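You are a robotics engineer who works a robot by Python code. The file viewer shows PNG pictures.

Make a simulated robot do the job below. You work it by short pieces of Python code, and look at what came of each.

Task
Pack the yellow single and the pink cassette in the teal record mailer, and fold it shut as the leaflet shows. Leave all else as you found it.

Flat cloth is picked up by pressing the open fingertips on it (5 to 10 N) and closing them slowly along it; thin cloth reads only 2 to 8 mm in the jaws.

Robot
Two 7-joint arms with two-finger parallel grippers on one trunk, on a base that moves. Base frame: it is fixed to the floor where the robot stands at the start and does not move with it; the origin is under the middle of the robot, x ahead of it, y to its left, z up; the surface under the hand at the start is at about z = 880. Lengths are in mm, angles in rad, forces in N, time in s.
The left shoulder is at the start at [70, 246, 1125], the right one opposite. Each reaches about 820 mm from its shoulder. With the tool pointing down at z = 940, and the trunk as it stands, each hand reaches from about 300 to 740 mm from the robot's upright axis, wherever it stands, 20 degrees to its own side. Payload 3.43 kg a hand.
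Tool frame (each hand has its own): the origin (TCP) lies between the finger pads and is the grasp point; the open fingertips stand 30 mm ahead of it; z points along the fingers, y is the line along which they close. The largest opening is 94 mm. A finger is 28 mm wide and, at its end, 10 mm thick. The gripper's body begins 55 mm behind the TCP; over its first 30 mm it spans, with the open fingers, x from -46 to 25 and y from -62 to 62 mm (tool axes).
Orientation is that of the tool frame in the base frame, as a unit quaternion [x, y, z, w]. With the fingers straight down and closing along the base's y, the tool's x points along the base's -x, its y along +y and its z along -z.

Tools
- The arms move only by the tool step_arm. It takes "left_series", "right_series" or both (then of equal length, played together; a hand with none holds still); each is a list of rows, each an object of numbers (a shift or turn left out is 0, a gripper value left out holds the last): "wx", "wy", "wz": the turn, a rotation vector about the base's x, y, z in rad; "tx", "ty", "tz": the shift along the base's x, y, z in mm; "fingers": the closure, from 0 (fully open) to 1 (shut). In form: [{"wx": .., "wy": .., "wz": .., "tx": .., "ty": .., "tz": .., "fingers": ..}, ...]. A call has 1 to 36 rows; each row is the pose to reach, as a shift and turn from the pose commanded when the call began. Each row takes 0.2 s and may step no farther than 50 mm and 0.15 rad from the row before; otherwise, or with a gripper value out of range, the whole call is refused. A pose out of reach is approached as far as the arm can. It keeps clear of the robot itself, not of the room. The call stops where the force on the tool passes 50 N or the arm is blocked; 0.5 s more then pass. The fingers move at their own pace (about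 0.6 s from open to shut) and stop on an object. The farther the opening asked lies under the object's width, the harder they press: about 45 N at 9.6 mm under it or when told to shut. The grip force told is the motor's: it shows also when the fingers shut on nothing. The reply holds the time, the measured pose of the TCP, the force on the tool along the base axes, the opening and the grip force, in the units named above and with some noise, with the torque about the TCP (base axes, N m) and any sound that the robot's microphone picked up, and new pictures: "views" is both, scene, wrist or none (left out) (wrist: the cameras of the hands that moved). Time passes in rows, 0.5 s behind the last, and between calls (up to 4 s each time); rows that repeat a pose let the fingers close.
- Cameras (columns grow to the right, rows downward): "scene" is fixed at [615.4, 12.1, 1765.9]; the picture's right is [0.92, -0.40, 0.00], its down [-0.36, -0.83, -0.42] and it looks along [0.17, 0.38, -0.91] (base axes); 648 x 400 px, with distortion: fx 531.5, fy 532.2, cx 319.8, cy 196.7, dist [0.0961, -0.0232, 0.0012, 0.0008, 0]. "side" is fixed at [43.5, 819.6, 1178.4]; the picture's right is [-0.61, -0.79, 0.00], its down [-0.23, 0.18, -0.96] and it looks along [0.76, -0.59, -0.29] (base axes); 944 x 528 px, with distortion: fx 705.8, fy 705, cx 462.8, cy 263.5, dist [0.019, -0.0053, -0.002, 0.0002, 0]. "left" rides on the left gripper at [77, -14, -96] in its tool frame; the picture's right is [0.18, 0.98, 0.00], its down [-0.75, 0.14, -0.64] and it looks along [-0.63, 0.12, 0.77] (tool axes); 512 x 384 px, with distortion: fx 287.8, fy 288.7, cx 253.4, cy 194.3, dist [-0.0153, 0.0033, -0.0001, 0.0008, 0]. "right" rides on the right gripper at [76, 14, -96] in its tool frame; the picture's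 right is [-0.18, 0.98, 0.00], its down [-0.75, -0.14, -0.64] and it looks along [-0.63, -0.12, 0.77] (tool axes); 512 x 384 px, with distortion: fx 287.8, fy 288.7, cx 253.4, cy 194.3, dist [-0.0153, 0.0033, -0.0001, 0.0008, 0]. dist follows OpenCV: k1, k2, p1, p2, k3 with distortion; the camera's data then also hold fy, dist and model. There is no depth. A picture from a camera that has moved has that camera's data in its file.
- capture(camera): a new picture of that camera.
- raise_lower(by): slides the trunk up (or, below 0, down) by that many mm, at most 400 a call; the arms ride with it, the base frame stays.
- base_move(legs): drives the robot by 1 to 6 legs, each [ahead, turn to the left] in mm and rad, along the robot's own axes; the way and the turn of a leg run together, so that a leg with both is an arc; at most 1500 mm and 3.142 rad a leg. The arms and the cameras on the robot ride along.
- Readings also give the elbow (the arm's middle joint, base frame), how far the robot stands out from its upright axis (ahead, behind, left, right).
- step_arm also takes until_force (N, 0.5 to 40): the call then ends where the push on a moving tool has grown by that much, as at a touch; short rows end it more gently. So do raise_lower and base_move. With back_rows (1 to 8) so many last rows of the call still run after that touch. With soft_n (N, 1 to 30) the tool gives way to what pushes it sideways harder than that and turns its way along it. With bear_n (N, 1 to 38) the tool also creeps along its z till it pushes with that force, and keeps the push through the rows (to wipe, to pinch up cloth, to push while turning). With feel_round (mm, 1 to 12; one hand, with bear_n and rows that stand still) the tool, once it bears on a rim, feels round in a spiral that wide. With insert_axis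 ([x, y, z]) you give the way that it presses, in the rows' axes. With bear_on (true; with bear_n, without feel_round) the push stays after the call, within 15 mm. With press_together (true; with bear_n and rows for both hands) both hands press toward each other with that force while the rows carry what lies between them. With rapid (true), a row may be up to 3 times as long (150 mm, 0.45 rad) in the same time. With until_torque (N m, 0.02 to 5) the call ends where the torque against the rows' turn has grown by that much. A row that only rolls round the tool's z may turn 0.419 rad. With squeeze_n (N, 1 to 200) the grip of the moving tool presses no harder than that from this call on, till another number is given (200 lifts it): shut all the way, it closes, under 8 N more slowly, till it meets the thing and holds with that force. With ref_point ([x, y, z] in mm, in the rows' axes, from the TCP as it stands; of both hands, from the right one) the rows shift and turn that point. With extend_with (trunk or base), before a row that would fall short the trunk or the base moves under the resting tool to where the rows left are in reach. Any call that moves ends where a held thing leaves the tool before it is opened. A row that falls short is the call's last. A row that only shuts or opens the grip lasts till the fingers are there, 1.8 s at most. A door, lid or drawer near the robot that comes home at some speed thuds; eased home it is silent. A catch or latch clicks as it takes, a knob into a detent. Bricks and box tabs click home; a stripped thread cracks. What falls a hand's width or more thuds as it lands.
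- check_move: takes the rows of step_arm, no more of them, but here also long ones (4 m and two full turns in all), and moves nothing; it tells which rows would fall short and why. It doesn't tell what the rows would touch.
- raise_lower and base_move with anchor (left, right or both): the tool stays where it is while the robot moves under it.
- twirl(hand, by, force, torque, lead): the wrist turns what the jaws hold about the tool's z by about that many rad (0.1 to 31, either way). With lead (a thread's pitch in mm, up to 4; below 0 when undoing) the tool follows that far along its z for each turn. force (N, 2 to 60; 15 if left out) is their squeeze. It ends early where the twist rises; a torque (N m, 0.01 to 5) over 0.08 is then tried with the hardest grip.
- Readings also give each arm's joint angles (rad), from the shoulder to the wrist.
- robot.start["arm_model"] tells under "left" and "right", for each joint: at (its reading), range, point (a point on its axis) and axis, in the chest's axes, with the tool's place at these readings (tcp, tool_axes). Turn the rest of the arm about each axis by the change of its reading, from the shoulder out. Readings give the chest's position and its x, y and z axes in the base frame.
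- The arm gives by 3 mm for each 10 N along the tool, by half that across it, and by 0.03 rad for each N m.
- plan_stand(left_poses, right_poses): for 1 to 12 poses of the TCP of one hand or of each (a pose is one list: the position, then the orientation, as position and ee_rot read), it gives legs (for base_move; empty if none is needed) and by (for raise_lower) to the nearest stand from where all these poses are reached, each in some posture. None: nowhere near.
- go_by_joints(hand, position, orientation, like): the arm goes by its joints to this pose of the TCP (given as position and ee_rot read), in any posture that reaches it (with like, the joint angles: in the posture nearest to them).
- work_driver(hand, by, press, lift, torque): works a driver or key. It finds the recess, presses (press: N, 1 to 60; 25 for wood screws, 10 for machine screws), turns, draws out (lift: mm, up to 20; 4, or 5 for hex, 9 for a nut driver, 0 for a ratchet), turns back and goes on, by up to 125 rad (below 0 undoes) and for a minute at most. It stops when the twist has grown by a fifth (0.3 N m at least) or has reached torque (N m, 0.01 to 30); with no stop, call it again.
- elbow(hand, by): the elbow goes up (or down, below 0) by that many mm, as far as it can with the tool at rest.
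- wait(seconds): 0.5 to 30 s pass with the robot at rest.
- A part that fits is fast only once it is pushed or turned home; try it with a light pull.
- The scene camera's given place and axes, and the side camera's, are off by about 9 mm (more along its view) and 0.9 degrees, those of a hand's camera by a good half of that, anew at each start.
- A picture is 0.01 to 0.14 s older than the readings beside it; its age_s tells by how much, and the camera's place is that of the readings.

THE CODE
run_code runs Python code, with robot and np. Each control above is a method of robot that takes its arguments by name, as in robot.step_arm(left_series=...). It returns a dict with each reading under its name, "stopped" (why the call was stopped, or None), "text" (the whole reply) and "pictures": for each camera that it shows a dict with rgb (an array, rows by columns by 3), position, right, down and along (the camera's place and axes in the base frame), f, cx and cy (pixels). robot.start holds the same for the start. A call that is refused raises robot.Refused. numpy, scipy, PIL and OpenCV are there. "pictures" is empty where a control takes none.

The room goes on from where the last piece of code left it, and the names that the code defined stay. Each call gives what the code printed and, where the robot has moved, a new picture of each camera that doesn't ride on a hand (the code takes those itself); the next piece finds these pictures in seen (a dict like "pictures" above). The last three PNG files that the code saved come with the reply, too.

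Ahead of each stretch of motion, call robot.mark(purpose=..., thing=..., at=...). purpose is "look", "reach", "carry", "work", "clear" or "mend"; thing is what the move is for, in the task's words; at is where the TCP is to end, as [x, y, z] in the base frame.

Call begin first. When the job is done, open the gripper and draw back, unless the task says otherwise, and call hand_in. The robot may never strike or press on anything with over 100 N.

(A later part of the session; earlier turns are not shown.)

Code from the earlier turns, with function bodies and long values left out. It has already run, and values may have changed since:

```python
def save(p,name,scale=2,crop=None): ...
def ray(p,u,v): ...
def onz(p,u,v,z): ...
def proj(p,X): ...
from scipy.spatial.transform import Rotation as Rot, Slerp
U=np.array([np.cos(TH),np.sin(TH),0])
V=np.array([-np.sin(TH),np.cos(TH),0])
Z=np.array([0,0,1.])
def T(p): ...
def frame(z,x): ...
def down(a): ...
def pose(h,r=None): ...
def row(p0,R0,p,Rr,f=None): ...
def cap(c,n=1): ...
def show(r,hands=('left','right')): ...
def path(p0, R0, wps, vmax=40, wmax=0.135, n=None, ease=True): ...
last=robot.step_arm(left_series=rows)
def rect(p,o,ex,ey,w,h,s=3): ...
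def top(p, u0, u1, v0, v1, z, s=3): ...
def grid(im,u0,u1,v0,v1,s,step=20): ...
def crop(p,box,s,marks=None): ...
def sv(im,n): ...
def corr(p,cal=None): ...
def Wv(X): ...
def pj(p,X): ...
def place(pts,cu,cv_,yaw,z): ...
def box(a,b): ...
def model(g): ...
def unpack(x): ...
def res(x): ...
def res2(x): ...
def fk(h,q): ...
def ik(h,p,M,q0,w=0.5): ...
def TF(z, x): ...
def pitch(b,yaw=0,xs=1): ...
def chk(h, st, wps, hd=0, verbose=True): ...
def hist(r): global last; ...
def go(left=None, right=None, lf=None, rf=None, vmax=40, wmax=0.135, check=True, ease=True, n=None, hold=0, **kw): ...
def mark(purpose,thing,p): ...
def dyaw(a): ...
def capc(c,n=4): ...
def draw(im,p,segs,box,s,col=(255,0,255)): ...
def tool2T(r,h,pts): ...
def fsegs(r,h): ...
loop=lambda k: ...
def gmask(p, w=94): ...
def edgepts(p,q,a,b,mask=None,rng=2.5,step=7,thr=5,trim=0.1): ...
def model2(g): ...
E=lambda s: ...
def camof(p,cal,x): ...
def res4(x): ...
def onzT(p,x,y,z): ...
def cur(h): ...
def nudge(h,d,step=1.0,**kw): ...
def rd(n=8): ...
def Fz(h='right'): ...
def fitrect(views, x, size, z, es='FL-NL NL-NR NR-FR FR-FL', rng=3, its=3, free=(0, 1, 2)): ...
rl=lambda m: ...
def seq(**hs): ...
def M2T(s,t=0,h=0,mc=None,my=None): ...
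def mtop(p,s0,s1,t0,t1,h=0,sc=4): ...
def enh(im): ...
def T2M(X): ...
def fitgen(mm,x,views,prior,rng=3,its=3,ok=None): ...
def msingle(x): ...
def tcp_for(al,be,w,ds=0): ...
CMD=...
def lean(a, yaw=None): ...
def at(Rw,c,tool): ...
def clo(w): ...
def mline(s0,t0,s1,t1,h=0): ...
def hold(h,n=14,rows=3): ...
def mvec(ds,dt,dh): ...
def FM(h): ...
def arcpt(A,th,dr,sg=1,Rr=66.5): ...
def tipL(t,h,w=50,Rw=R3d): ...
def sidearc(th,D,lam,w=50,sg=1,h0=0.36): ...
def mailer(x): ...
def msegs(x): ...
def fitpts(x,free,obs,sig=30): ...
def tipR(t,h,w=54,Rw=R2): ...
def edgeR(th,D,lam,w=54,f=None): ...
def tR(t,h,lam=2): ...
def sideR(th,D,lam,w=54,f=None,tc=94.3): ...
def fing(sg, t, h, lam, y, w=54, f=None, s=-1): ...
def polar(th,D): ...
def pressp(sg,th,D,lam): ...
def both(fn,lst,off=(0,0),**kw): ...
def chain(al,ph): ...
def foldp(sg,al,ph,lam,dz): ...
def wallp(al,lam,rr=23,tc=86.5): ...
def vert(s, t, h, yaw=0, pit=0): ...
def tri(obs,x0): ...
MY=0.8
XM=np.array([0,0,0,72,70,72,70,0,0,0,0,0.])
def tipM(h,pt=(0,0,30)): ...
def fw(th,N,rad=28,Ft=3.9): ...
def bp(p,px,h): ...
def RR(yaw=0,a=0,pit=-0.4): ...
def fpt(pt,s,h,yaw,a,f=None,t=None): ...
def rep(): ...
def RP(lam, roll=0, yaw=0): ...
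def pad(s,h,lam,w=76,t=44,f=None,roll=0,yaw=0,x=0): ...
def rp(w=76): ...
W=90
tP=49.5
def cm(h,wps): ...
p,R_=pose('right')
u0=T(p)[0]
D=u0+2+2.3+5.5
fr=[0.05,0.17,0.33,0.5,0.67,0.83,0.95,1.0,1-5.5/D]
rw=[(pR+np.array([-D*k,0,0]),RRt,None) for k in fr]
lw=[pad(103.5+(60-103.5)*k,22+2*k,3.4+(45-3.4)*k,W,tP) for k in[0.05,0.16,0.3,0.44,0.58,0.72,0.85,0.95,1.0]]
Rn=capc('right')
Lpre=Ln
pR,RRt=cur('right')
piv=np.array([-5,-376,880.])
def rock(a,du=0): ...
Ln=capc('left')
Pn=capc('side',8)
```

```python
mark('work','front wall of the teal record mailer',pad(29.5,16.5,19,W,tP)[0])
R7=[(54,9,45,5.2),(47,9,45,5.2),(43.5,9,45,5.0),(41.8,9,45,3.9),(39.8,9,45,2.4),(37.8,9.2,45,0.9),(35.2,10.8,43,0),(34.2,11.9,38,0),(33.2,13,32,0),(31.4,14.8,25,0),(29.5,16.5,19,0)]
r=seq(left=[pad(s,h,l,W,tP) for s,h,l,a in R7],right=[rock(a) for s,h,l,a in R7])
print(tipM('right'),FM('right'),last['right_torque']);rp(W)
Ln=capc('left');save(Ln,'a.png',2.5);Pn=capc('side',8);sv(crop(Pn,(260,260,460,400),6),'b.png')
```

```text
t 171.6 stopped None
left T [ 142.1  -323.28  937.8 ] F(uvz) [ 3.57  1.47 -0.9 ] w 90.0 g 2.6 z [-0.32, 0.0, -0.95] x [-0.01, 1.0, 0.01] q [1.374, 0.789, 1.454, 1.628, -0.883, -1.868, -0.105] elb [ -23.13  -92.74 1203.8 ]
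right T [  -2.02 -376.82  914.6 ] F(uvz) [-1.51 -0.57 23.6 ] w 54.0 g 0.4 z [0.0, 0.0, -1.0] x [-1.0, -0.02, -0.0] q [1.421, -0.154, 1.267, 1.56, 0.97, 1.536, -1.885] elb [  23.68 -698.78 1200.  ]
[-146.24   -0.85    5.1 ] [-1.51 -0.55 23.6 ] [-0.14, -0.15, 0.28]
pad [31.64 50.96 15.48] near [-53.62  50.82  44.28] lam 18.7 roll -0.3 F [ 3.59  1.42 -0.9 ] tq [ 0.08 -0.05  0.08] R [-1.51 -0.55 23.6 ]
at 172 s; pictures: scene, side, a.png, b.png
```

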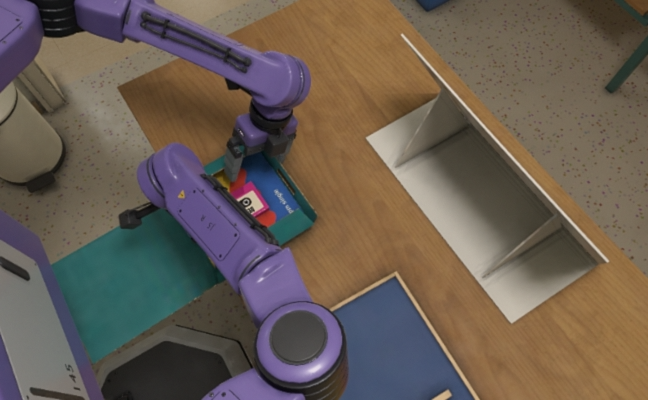

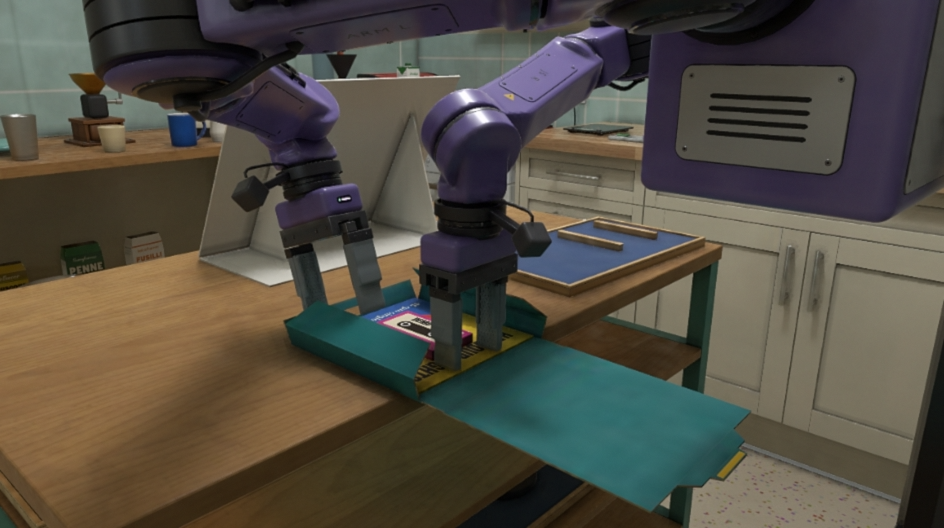

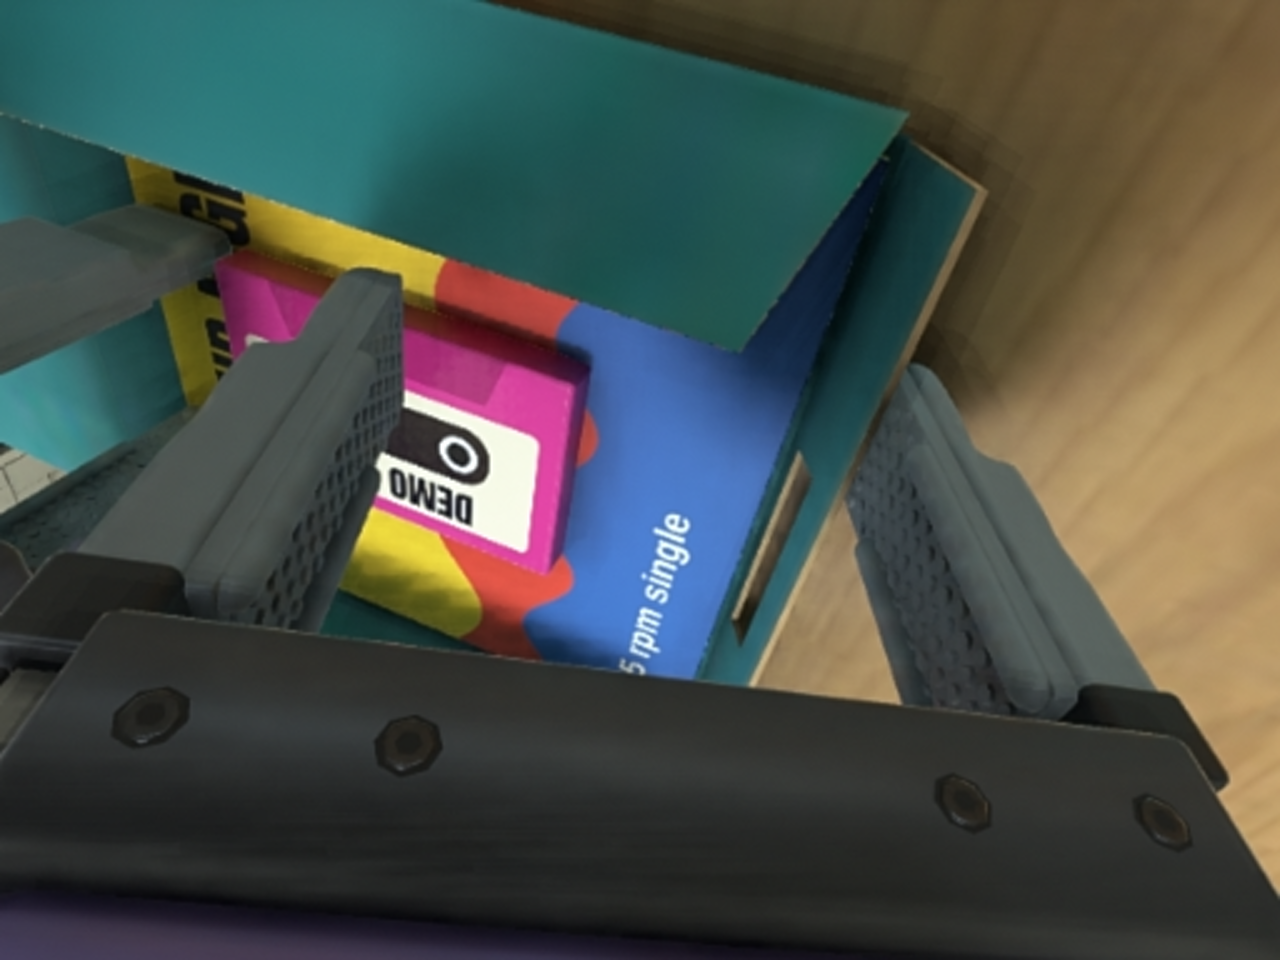

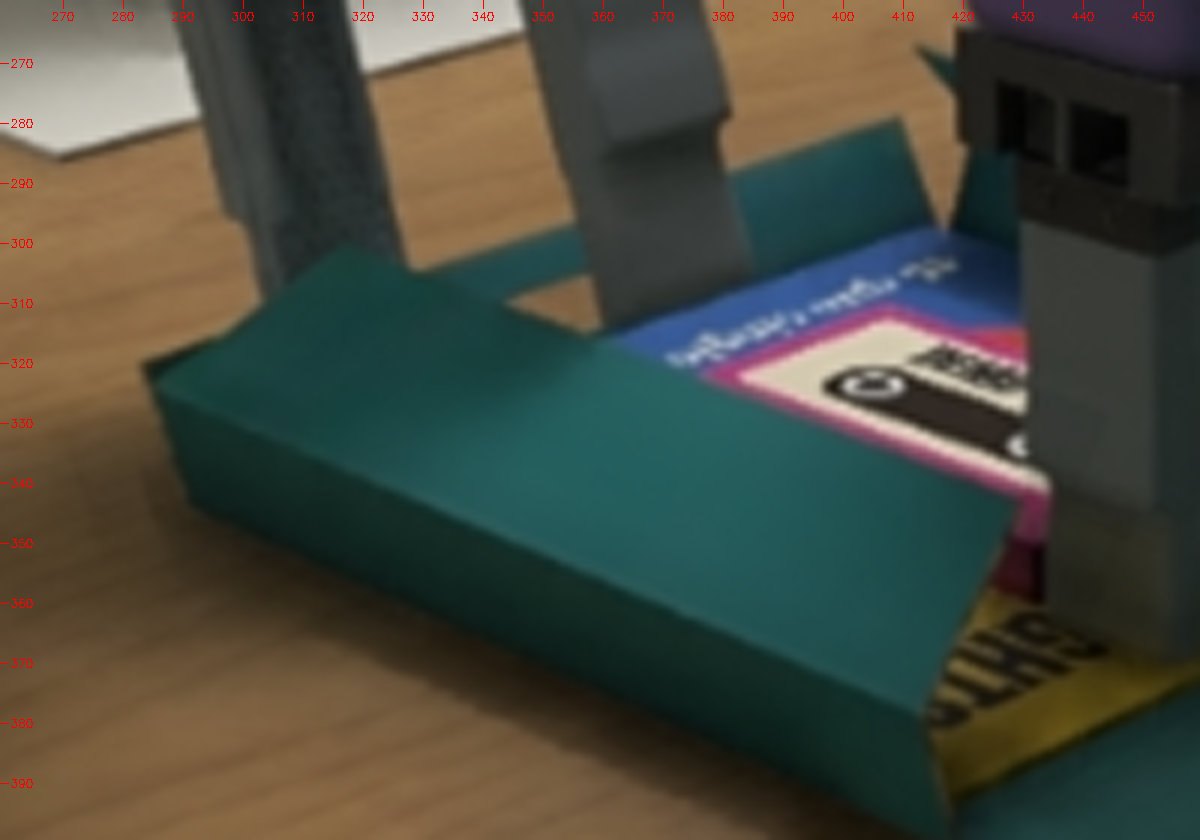

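```python
x=XM.copy();x[0]=-75;x[7]=68
x=fitpts(x,[0,1,2,7],[(Ln,{'fL':(392,76),'kLF':(363,45),'eLF':(296.5,140.5)}),(Pn,{'fL':(283.8,320),'fR':(409,279),'kLF':(285.5,324),'kLN':(413,378)})],sig=100)
sc=96.5+x[0]+0.7;print('crease',sc)
def fo(th,r=22,F=4.5):
    a=np.radians(th);return sc+r*np.cos(a)+(1-F/2.3)*np.sin(a),1.3+r*np.sin(a)+(-1+F/3.3)*np.cos(a)
TH=[(76,19.5,20),(88,21.5,22),(101,22.5,24),(114,22.5,24),(126,22.5,24),(137,22.5,24),(145,22.5,24)]
print([np.round(fo(t,r_),1) for t,r_,l in TH])
pR0,RR0=cur('right')
mark('work','front wall of the teal record mailer',pad(*fo(145),24,W,tP)[0])
r=seq(left=[pad(*fo(t,r_),l,W,tP) for t,r_,l in TH],right=[(pR0+[0,0,z],RR0,None) for z in(0.7,1.8,3,3.5,3.5,3.5,3.5)])
print(tipM('right'),FM('right'),last['right_torque']);rp(W)
Ln=capc('left');save(Ln,'a.png',2.5);Pn=capc('side',8);sv(crop(Pn,(260,260,560,420),5),'b.png')
```

```text
x [-75.23   1.     0.91  72.    70.    72.    70.    62.07   0.     0.     0.     0.  ] res [-0.1  1.5 -0.  -0.1  2.  -2.5  0.4  0.5  0.3  0.7  0.6  1.8  0.8  0.3]
crease 21.965719832567924
[array([25.8, 20.3]), array([21.8, 22.8]), array([16.7, 23.3]), array([11.9, 21.7]), array([ 8. , 19.3]), array([ 4.9, 16.4]), array([ 3. , 13.9])]
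t 173.4 stopped None
left T [ 124.06 -323.39  944.1 ] F(uvz) [13.63  3.64  8.8 ] w 90.6 g 4.2 z [-0.38, -0.0, -0.93] x [-0.02, 1.0, 0.0] q [1.389, 0.808, 1.443, 1.67, -0.806, -1.909, -0.065] elb [ -28.86  -86.68 1205.4 ]
right T [  -2.63 -376.83  914.7 ] F(uvz) [-5.9 -1.5 14.7] w 54.0 g 0.3 z [-0.01, 0.0, -1.0] x [-1.0, -0.02, 0.01] q [1.424, -0.15, 1.272, 1.564, 0.977, 1.541, -1.887] elb [  21.41 -697.11 1201.5 ]
[-147.03   -0.89    5.2 ] [-5.92 -1.42 14.7 ] [-0.14, 0.01, 0.14]
pad [11.01 51.01 19.89] near [-72.4   50.73  53.71] lam 22.1 roll 0.1 F [13.68  3.44  8.8 ] tq [ 0.06 -0.86  0.19] R [-5.92 -1.42 14.7 ]
at 174 s; pictures: scene, side, a.png, b.png
```

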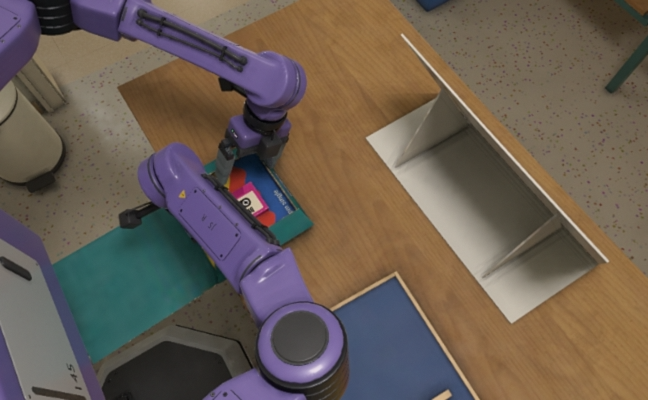

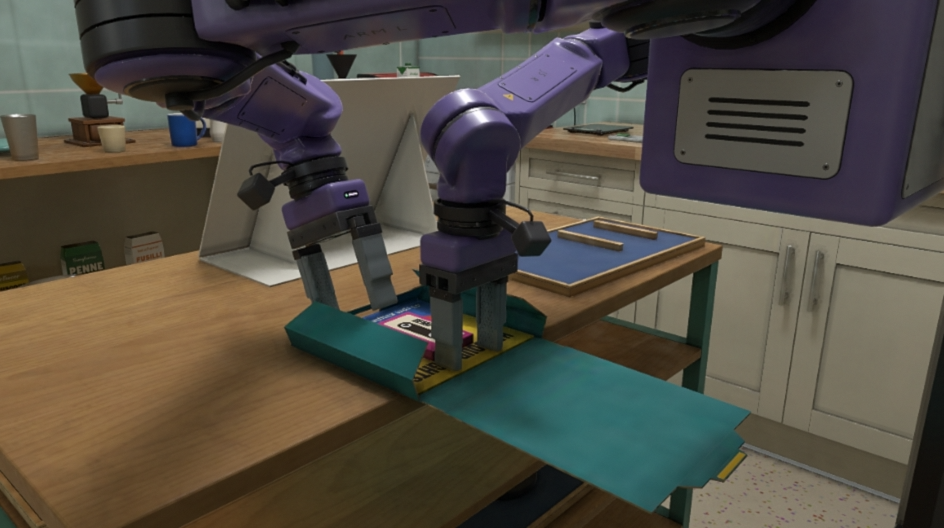

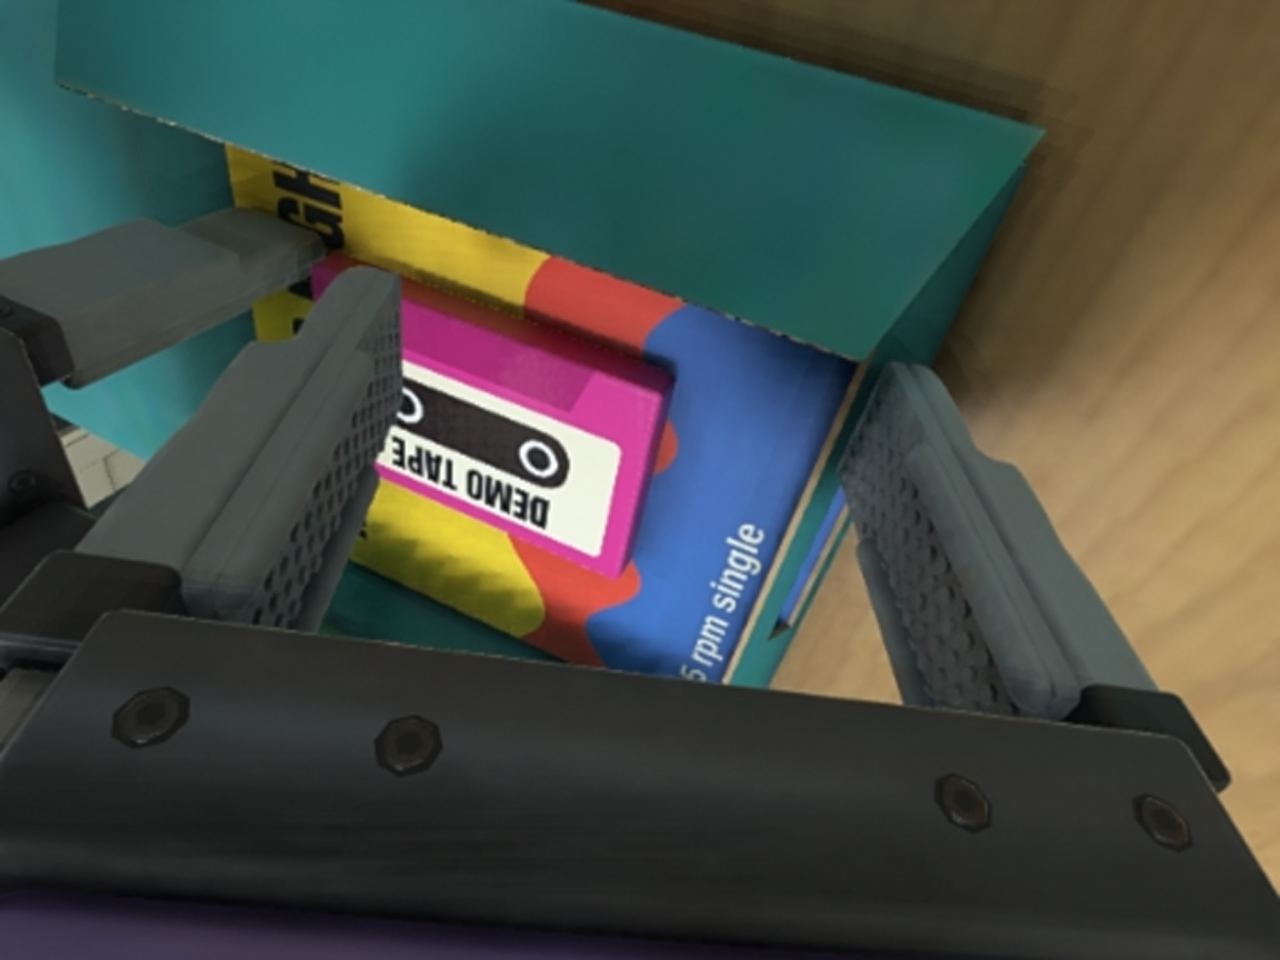

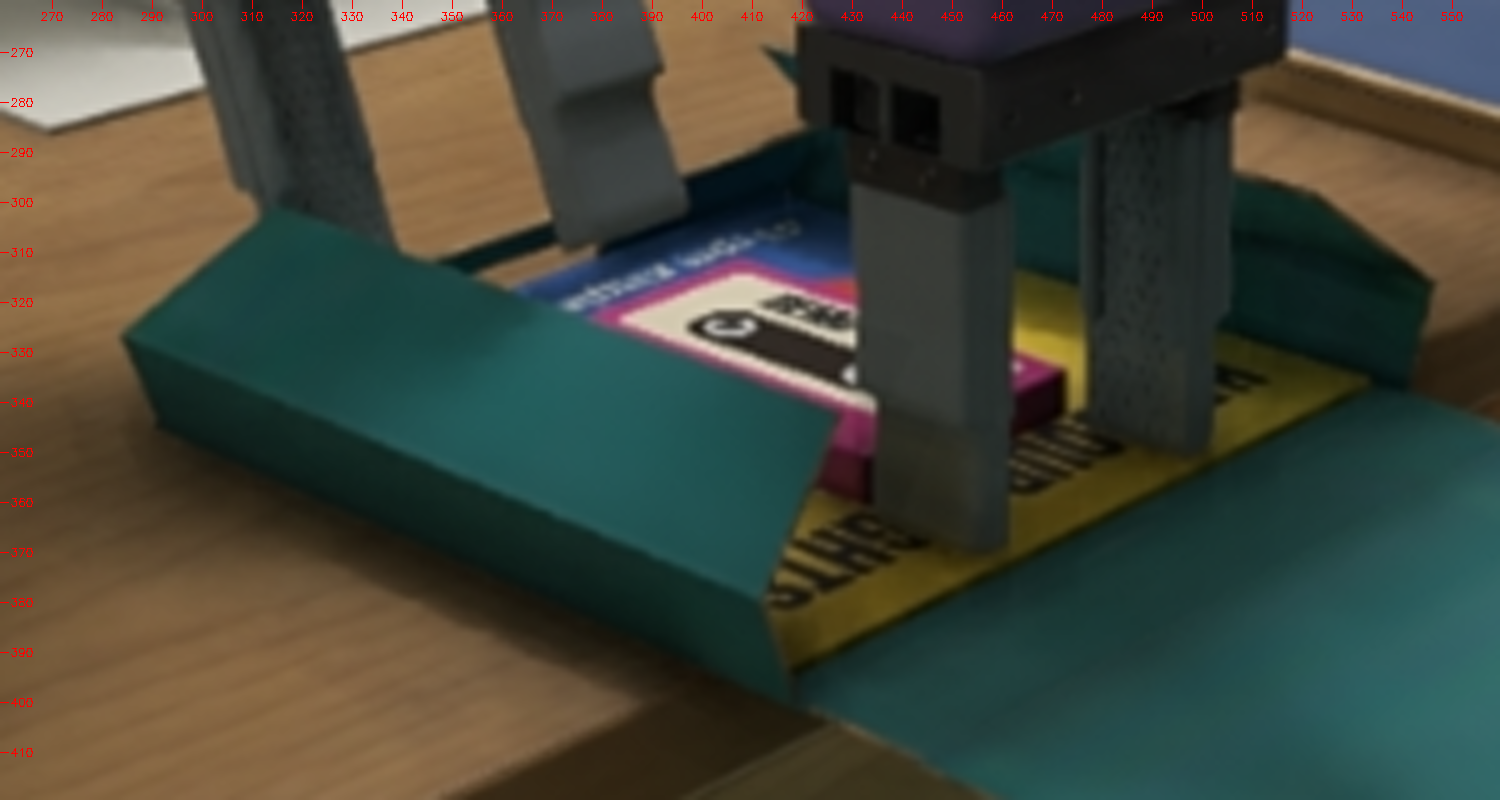

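```python
mark('reach','teal record mailer',pad(2,9,24,W,tP)[0])
r=seq(left=[pad(12,21,24,W,tP),pad(22,23,24,W,tP),pad(31,27,24,W,tP),pad(29,37,24,W,tP),pad(16,40,24,W,tP),pad(5,33,24,W,tP),pad(2,20,24,W,tP),pad(2,11,24,W,tP)])
rp(W)
Ln=capc('left');save(Ln,'a.png',2.5);Pn=capc('side',8);sv(crop(Pn,(260,260,560,420),5),'b.png')
r=hold('left',15);rp(W)
```

```text
t 175.6 stopped None
left T [ 114.98 -324.5   936.  ] F(uvz) [-0.39  0.77 -0.1 ] w 89.5 g 0.1 z [-0.41, 0.0, -0.91] x [-0.01, 1.0, 0.01] q [1.382, 0.799, 1.419, 1.66, -0.789, -1.904, -0.08] elb [ -25.99  -89.05 1201.6 ]
pad [ 0.35 49.84 10.77] near [-81.84  50.2   47.44] lam 24.0 roll -0.1 F [-0.37  0.77 -0.1 ] tq [-0.02  0.01  0.  ] R [-2.84  0.59 13.8 ]
t 176.4 stopped None
left T [ 115.08 -323.2   933.5 ] F(uvz) [-3.57  1.77 15.  ] w 88.5 g 0.0 z [-0.4, 0.0, -0.92] x [-0.01, 1.0, 0.0] q [1.375, 0.798, 1.417, 1.656, -0.812, -1.887, -0.091] elb [ -25.43  -87.42 1203.5 ]
pad [ 1.06 51.03  8.64] near [-81.59  51.46  44.25] lam 23.3 roll -0.0 F [-3.54  1.82 15.  ] tq [ 0.04 -0.4   0.06] R [ 1.3  1.1 12.8]
at 176 s; pictures: scene, side, a.png, b.png
```

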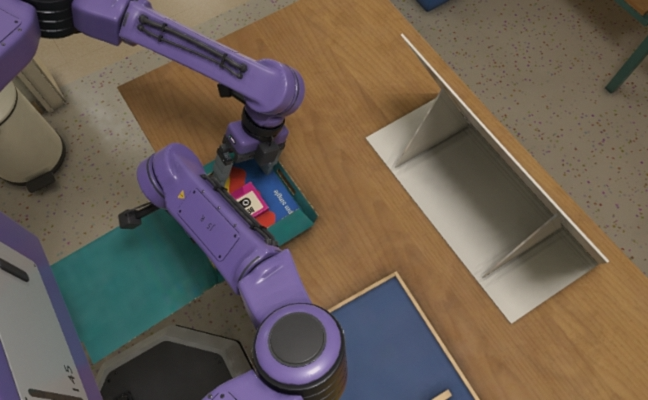

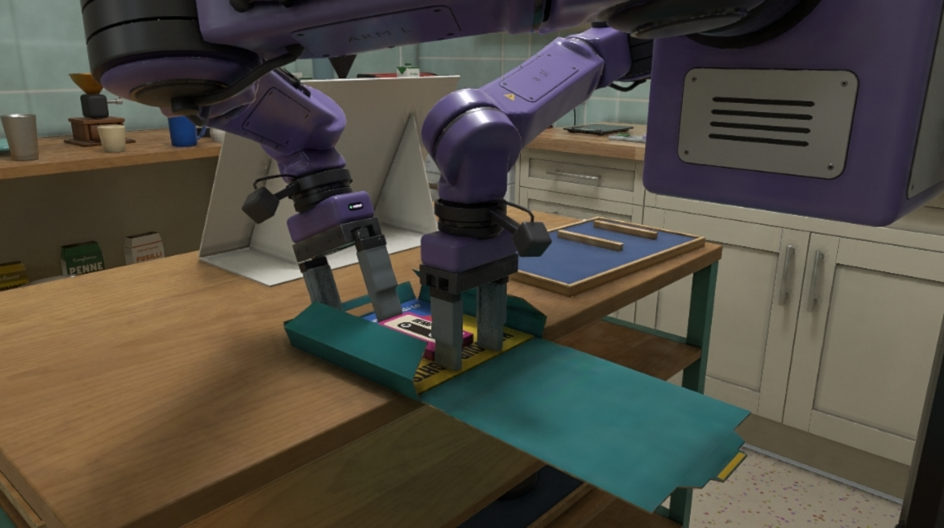

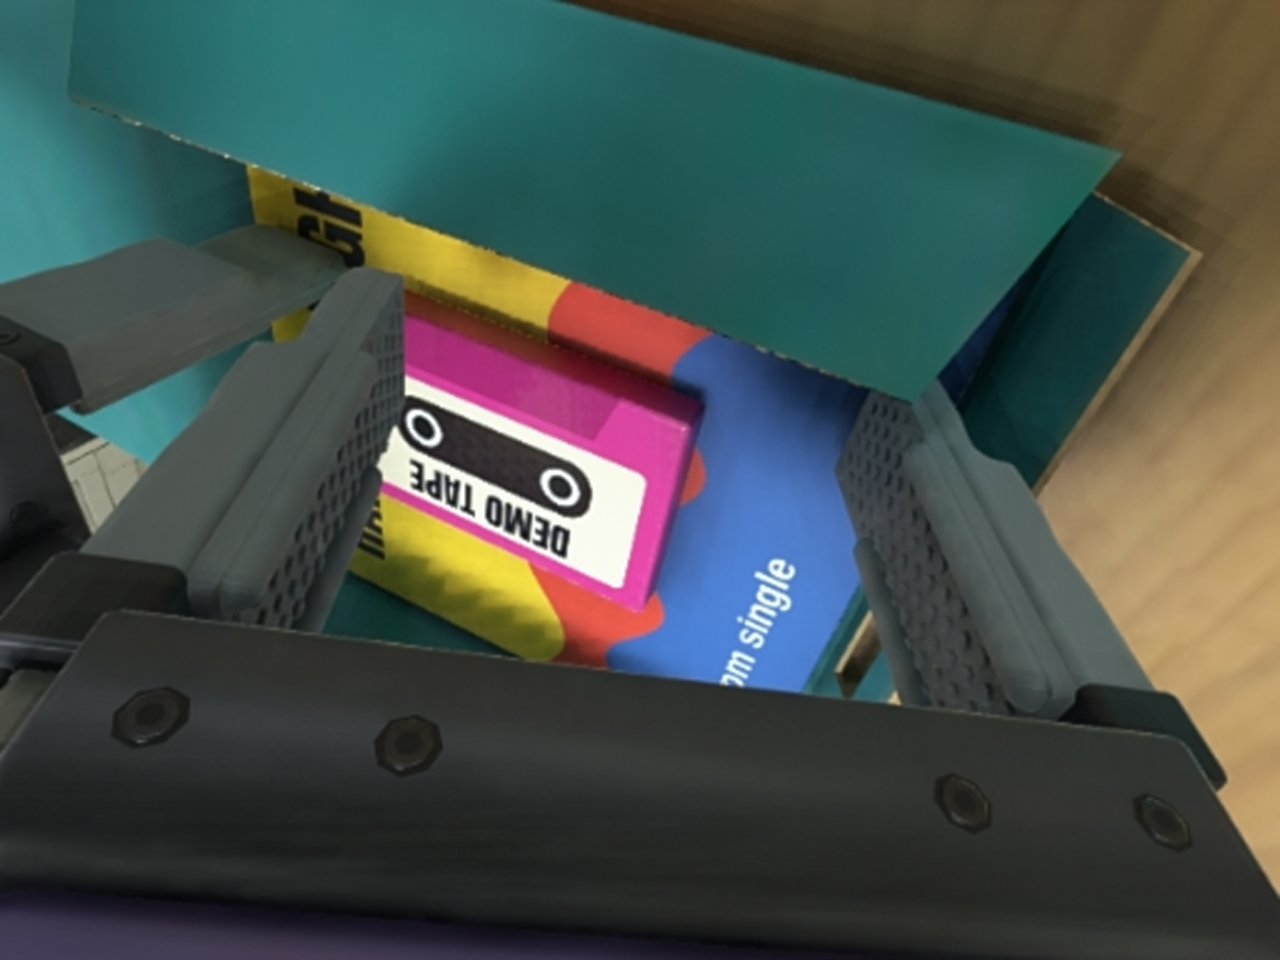

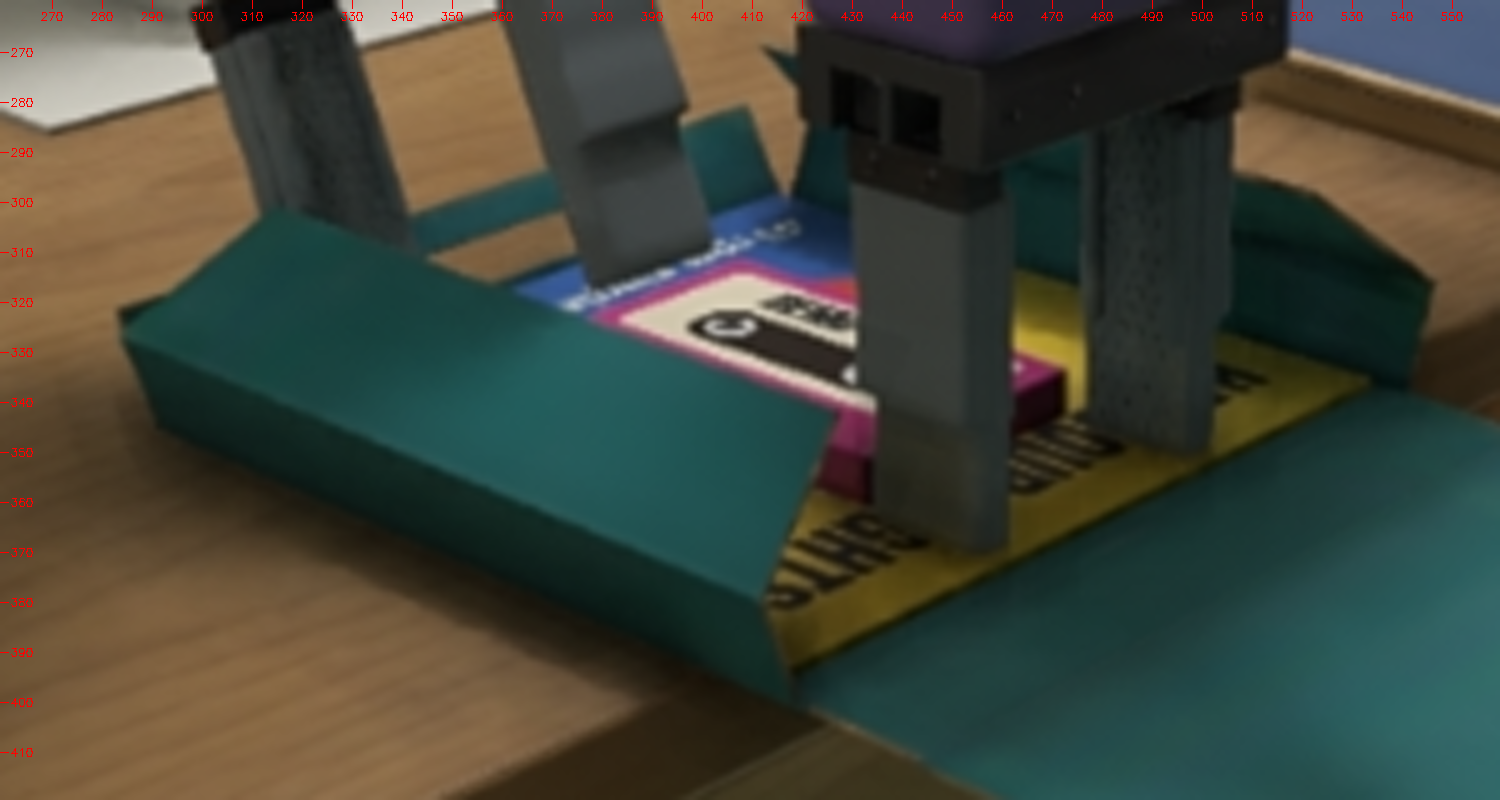

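```python
Pn=capc('side',8);Sn=capc('scene',8);Ln=capc('left');Rn=capc('right')
sv(crop(Pn,(520,380,770,528),5),'a.png');sv(crop(Sn,(40,130,340,380),4),'b.png');save(Rn,'c.png',2)
```

```text
at 176 s; pictures: a.png, b.png, c.png
```

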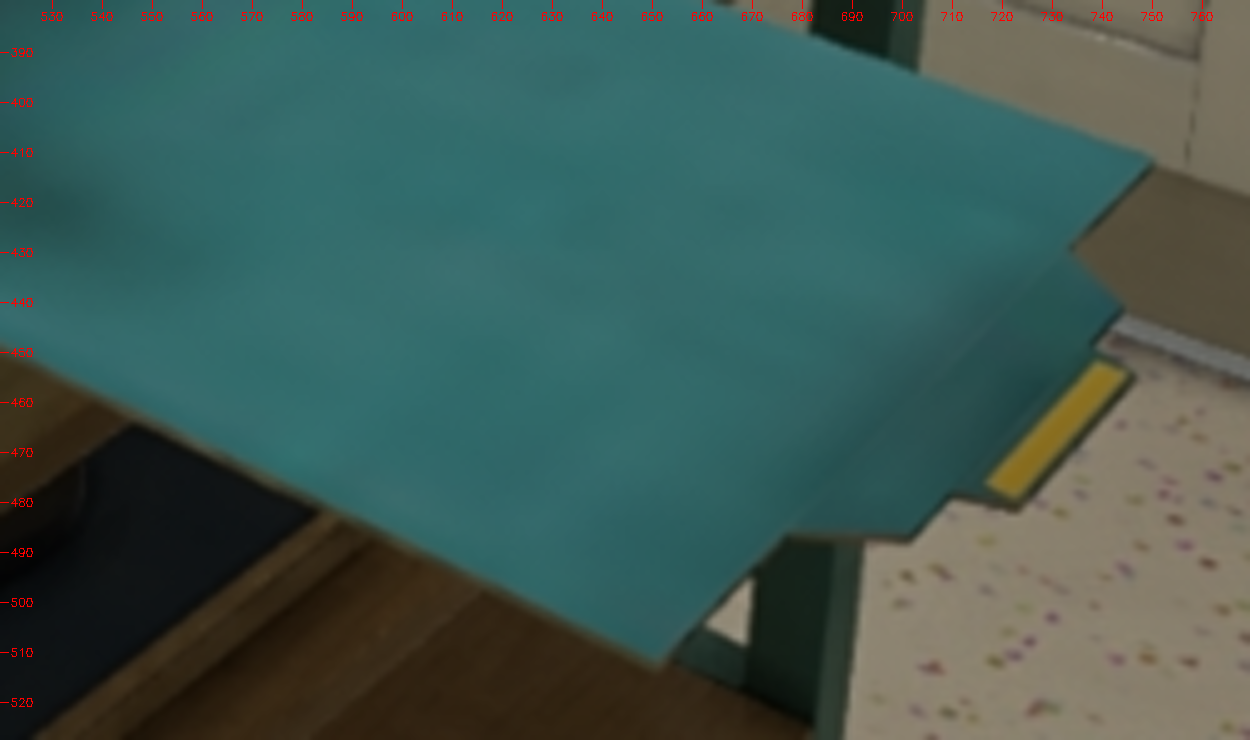

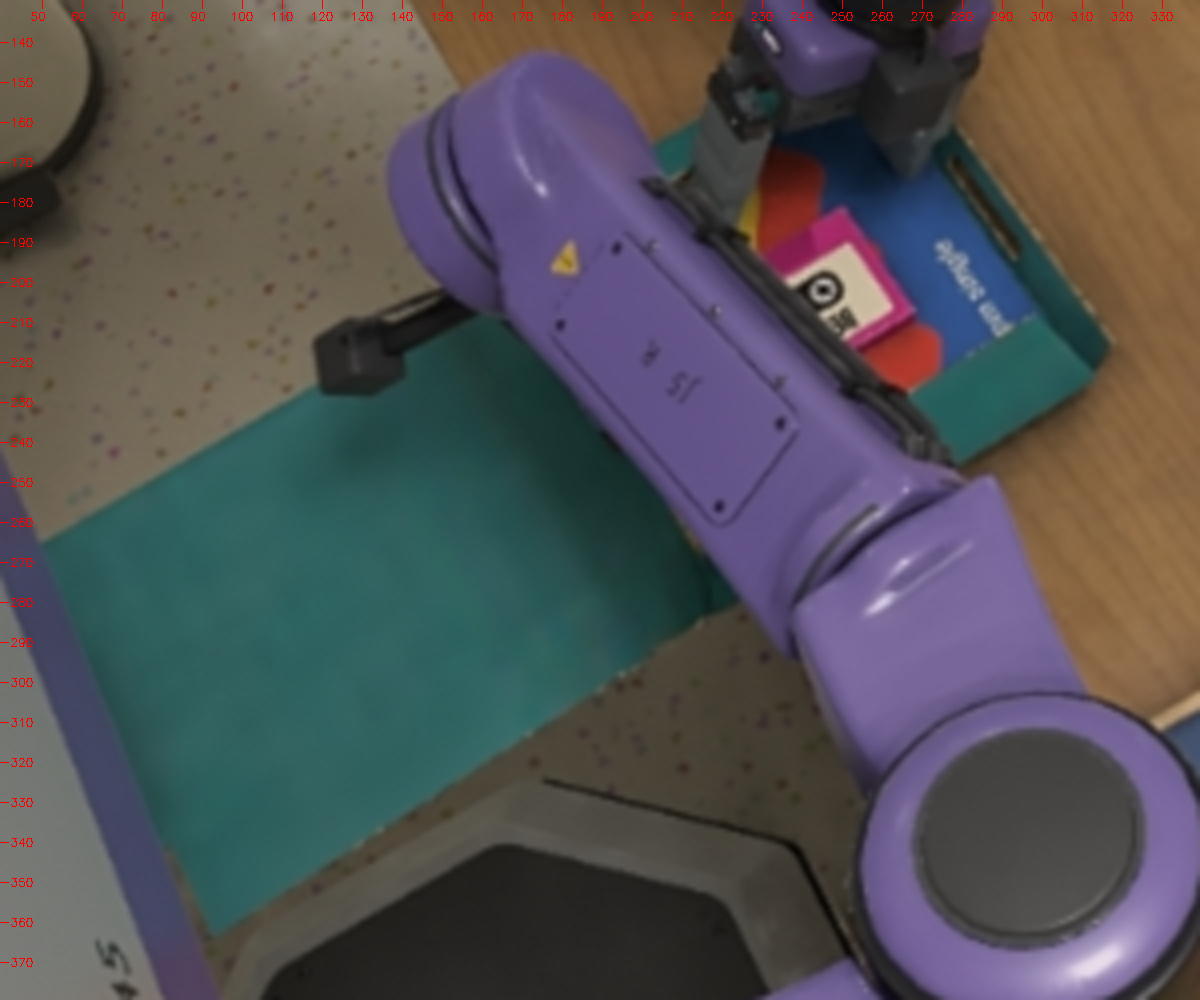

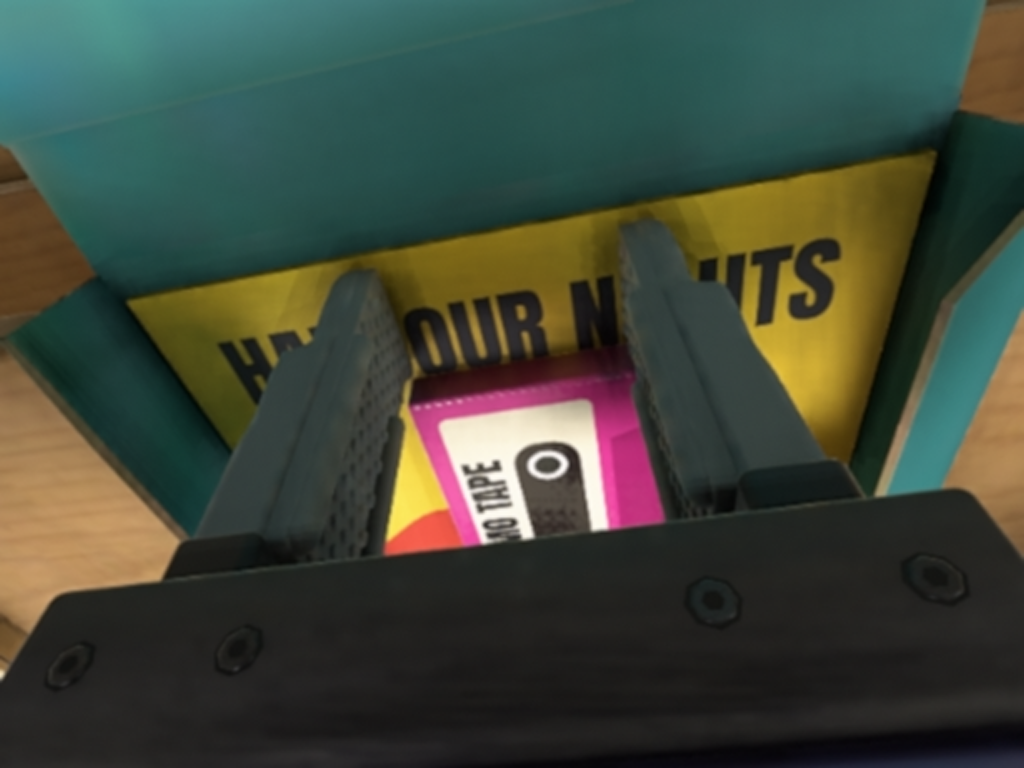

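```python
x=XM.copy();x[0]=-75;x[7]=60
x=fitpts(x,range(12),[(Pn,{'fL':(283.3,321.5),'fR':(409,280.7),'kLF':(284,327.3),'kLN':(412,379.5),'eLF':(314,300.3),'eLN':(427.5,341.5),'eRF':(412,268.3),'kRN':(546.3,316.5),'eRN':(523,298),'dL':(651,511.7),'dR':(750.3,411.3),'lL':(701.7,487),'lR':(744.7,441),'tL':(723.5,481),'tR':(746.7,454.3),'l0L':(677,486.5),'l0R':(733.7,428.7)}),
 (Sn,{'fR':(317.3,216),'kRF':(312.5,224),'dR':(94,363.3)}),(Rn,{'kRN':(1,170)})],sig=60)
sv(draw(crop(Pn,(260,250,780,528),3),Pn,msegs(x),np.array((260,250)),3),'a.png')
```

```text
x [-75.62   1.94   0.92  67.95  76.    70.92  67.44  60.54  -1.73  -0.08  -0.46   0.45] res [ 0.1 -0.5 -0.4 -0.6  0.2 -0.1  0.   0.6  0.3  0.3 -0.2 -0.4 -1.1 -0.8 -0.5 -0.3 -1.5 -0.2 -0.3  0.2 -0.4 -0.1  0.4 -0.2 -0.4  0.2  0.4 -0.3  0.2  0.4  0.2
 -1.5 -1.9  0.8 -0.1 -1.2  0.2 -1.1 -0.5 -0.1 -2.6 -0.7]
at 176 s; pictures: a.png
```

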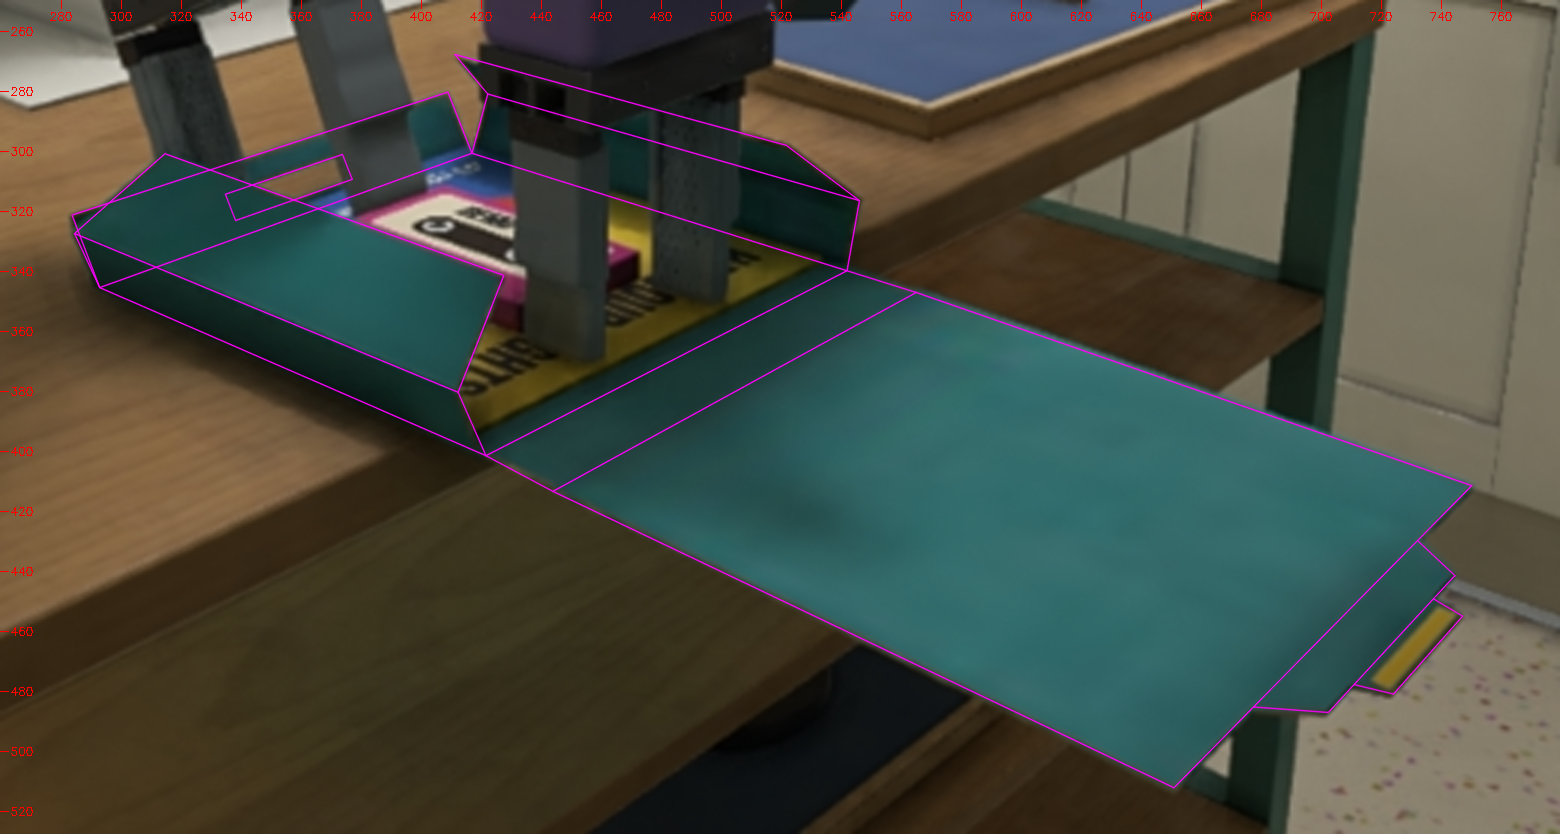

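```python
MC=M2T(x[0],x[1],0);MY=MY+x[2];XM=x.copy();XM[:3]=0;print(MC,MY)
def RL(a,pit=0): return Rot.from_euler('z',MY,degrees=True)*Rot.from_euler('y',pit,degrees=True)*Rot.from_euler('x',a,degrees=True)*frame([0,0,-1],[-1,0,0])
def rt(s,t,h,a,pit): return at(RL(a,pit),M2T(s,t,h),(0,0,30))
print(RL(50,30).apply([0,0,-1]),tipM('right'),tipM('left',(0,45,30)))
B1=[rt(-80,-2,22,0,2),rt(-122,-25,38,12,12),rt(-175,-105,36,32,22),rt(-210,-140,-5,46,28),rt(-217,-125,-42,50,30),rt(-217,-80,-42,50,30)]
B2=[rt(-218,-80,0,50,30),rt(-205,-80,45,50,30),rt(-178,-80,85,50,30),rt(-140,-80,112,50,30),rt(-100,-80,122,50,28),rt(-80,-79,122,50,25)]
B3=[rt(-45,-72,112,48,18),rt(-15,-58,90,42,10),rt(5,-48,65,37,4),rt(15,-45,40,35,0)]
print(cm('right',B1+B2+B3))
```

```text
[  68.55 -372.99  879.5 ] 1.724827042995721
[ 0.34 -0.76  0.56] [-71.53  -1.69   5.2 ] [77.47 47.84  8.64]
every row is in reach
at 176 s; pictures: scene, side
```

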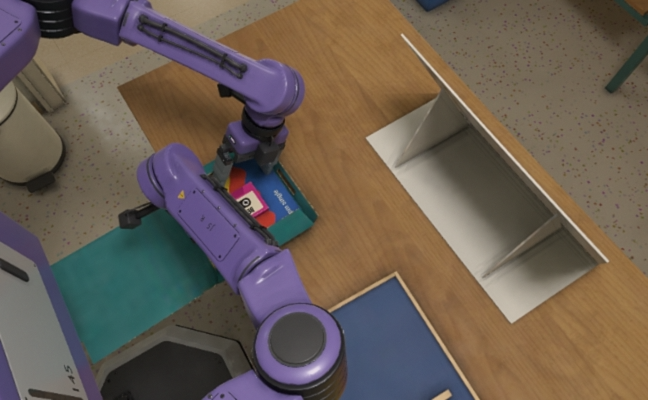

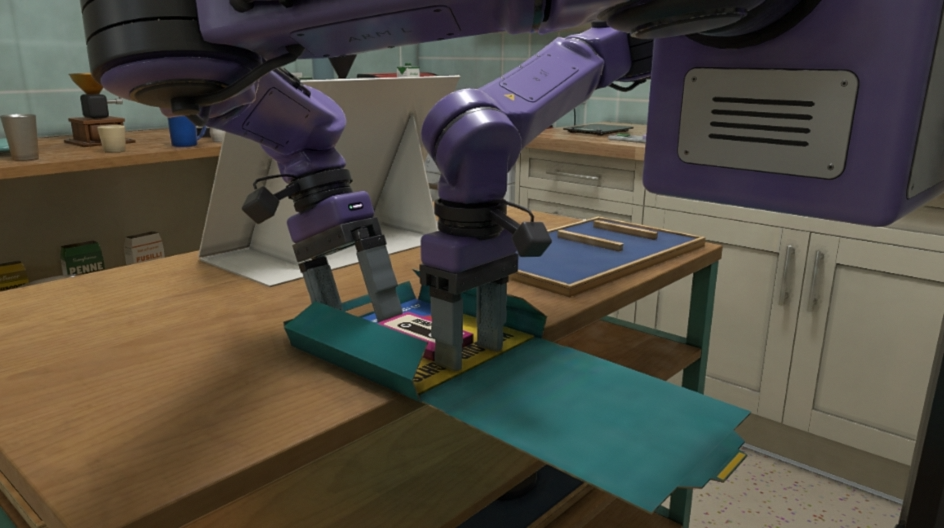

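```python
mark('reach','lid of the teal record mailer',B1[-1][0])
r=go(right=B1,rf=[clo(54),clo(30),clo(2),clo(2),clo(2)],vmax=38)
print(tipM('right'),FM('right'),FM('left'))
Rn=capc('right');save(Rn,'c.png',1.5)
```

```text
t 179.3 stopped None
right T [-136.94 -484.04  851.1 ] F(uvz) [ 0.28 -0.15  0.8 ] w 1.3 g 0.0 z [-0.34, 0.76, -0.56] x [-0.87, -0.03, 0.5] q [0.73, 0.742, 1.401, 2.058, 1.361, 0.635, -2.197] elb [-108.76 -940.8  1073.  ]
[-218.36  -81.83  -45.09] [ 0.28 -0.15  0.8 ] [-5.41  2.64 15.6 ]
at 179 s; pictures: scene, side, c.png
```

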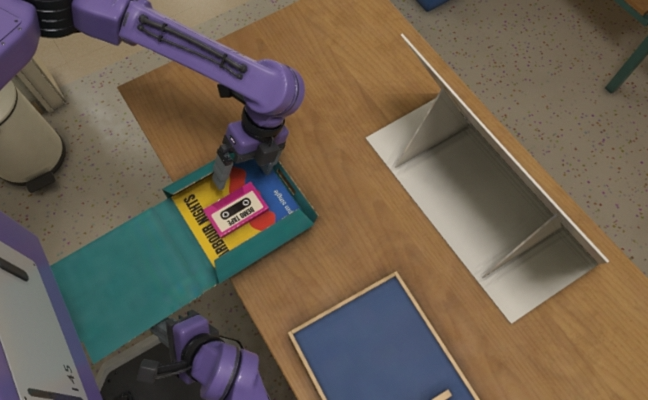

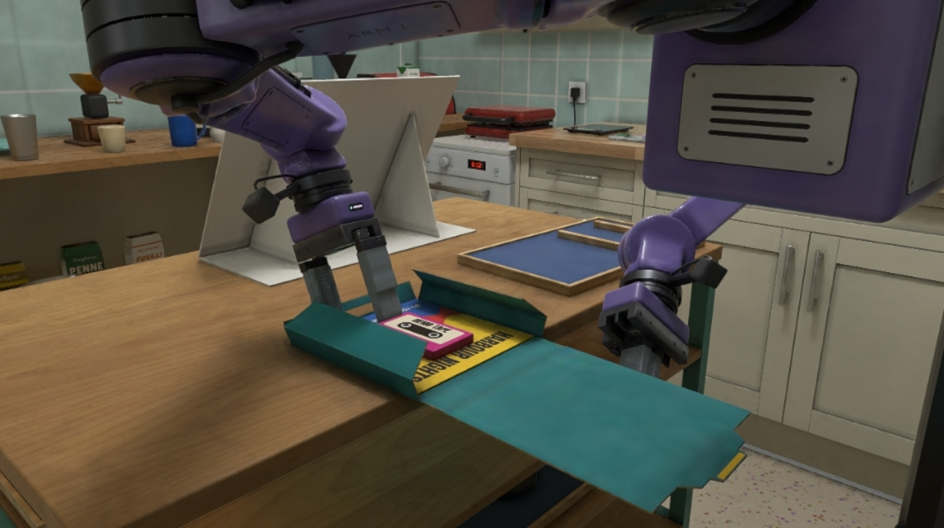

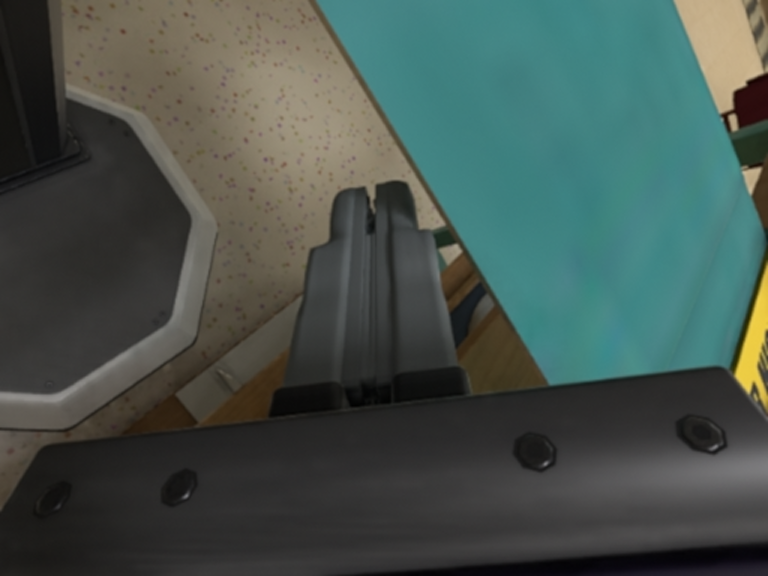

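```python
mark('work','lid of the teal record mailer',B2[-1][0])
print(last['chest position'])
r=go(right=B2,vmax=28)
print(tipM('right'),FM('right'),FM('left'),last['chest position'])
Rn=capc('right');Ln=capc('left');sv(np.hstack([Ln['rgb'],Rn['rgb']]),'c.png')
```

```text
[258.8, 217.9, 1250.8]
t 182.0 stopped None
right T [   0.62 -478.25 1017.1 ] F(uvz) [-0.57 -0.42 -0.7 ] w 1.3 g 0.1 z [-0.3, 0.75, -0.58] x [-0.91, -0.03, 0.42] q [1.065, 0.728, 1.702, 2.086, 1.564, 1.004, -2.194] elb [ -54.88 -938.   1140.6 ]
[-79.3  -80.27 120.06] [-0.58 -0.4  -0.7 ] [4.24 1.44 8.9 ] [260.9, 217.9, 1250.7]
at 182 s; pictures: scene, side, c.png
```

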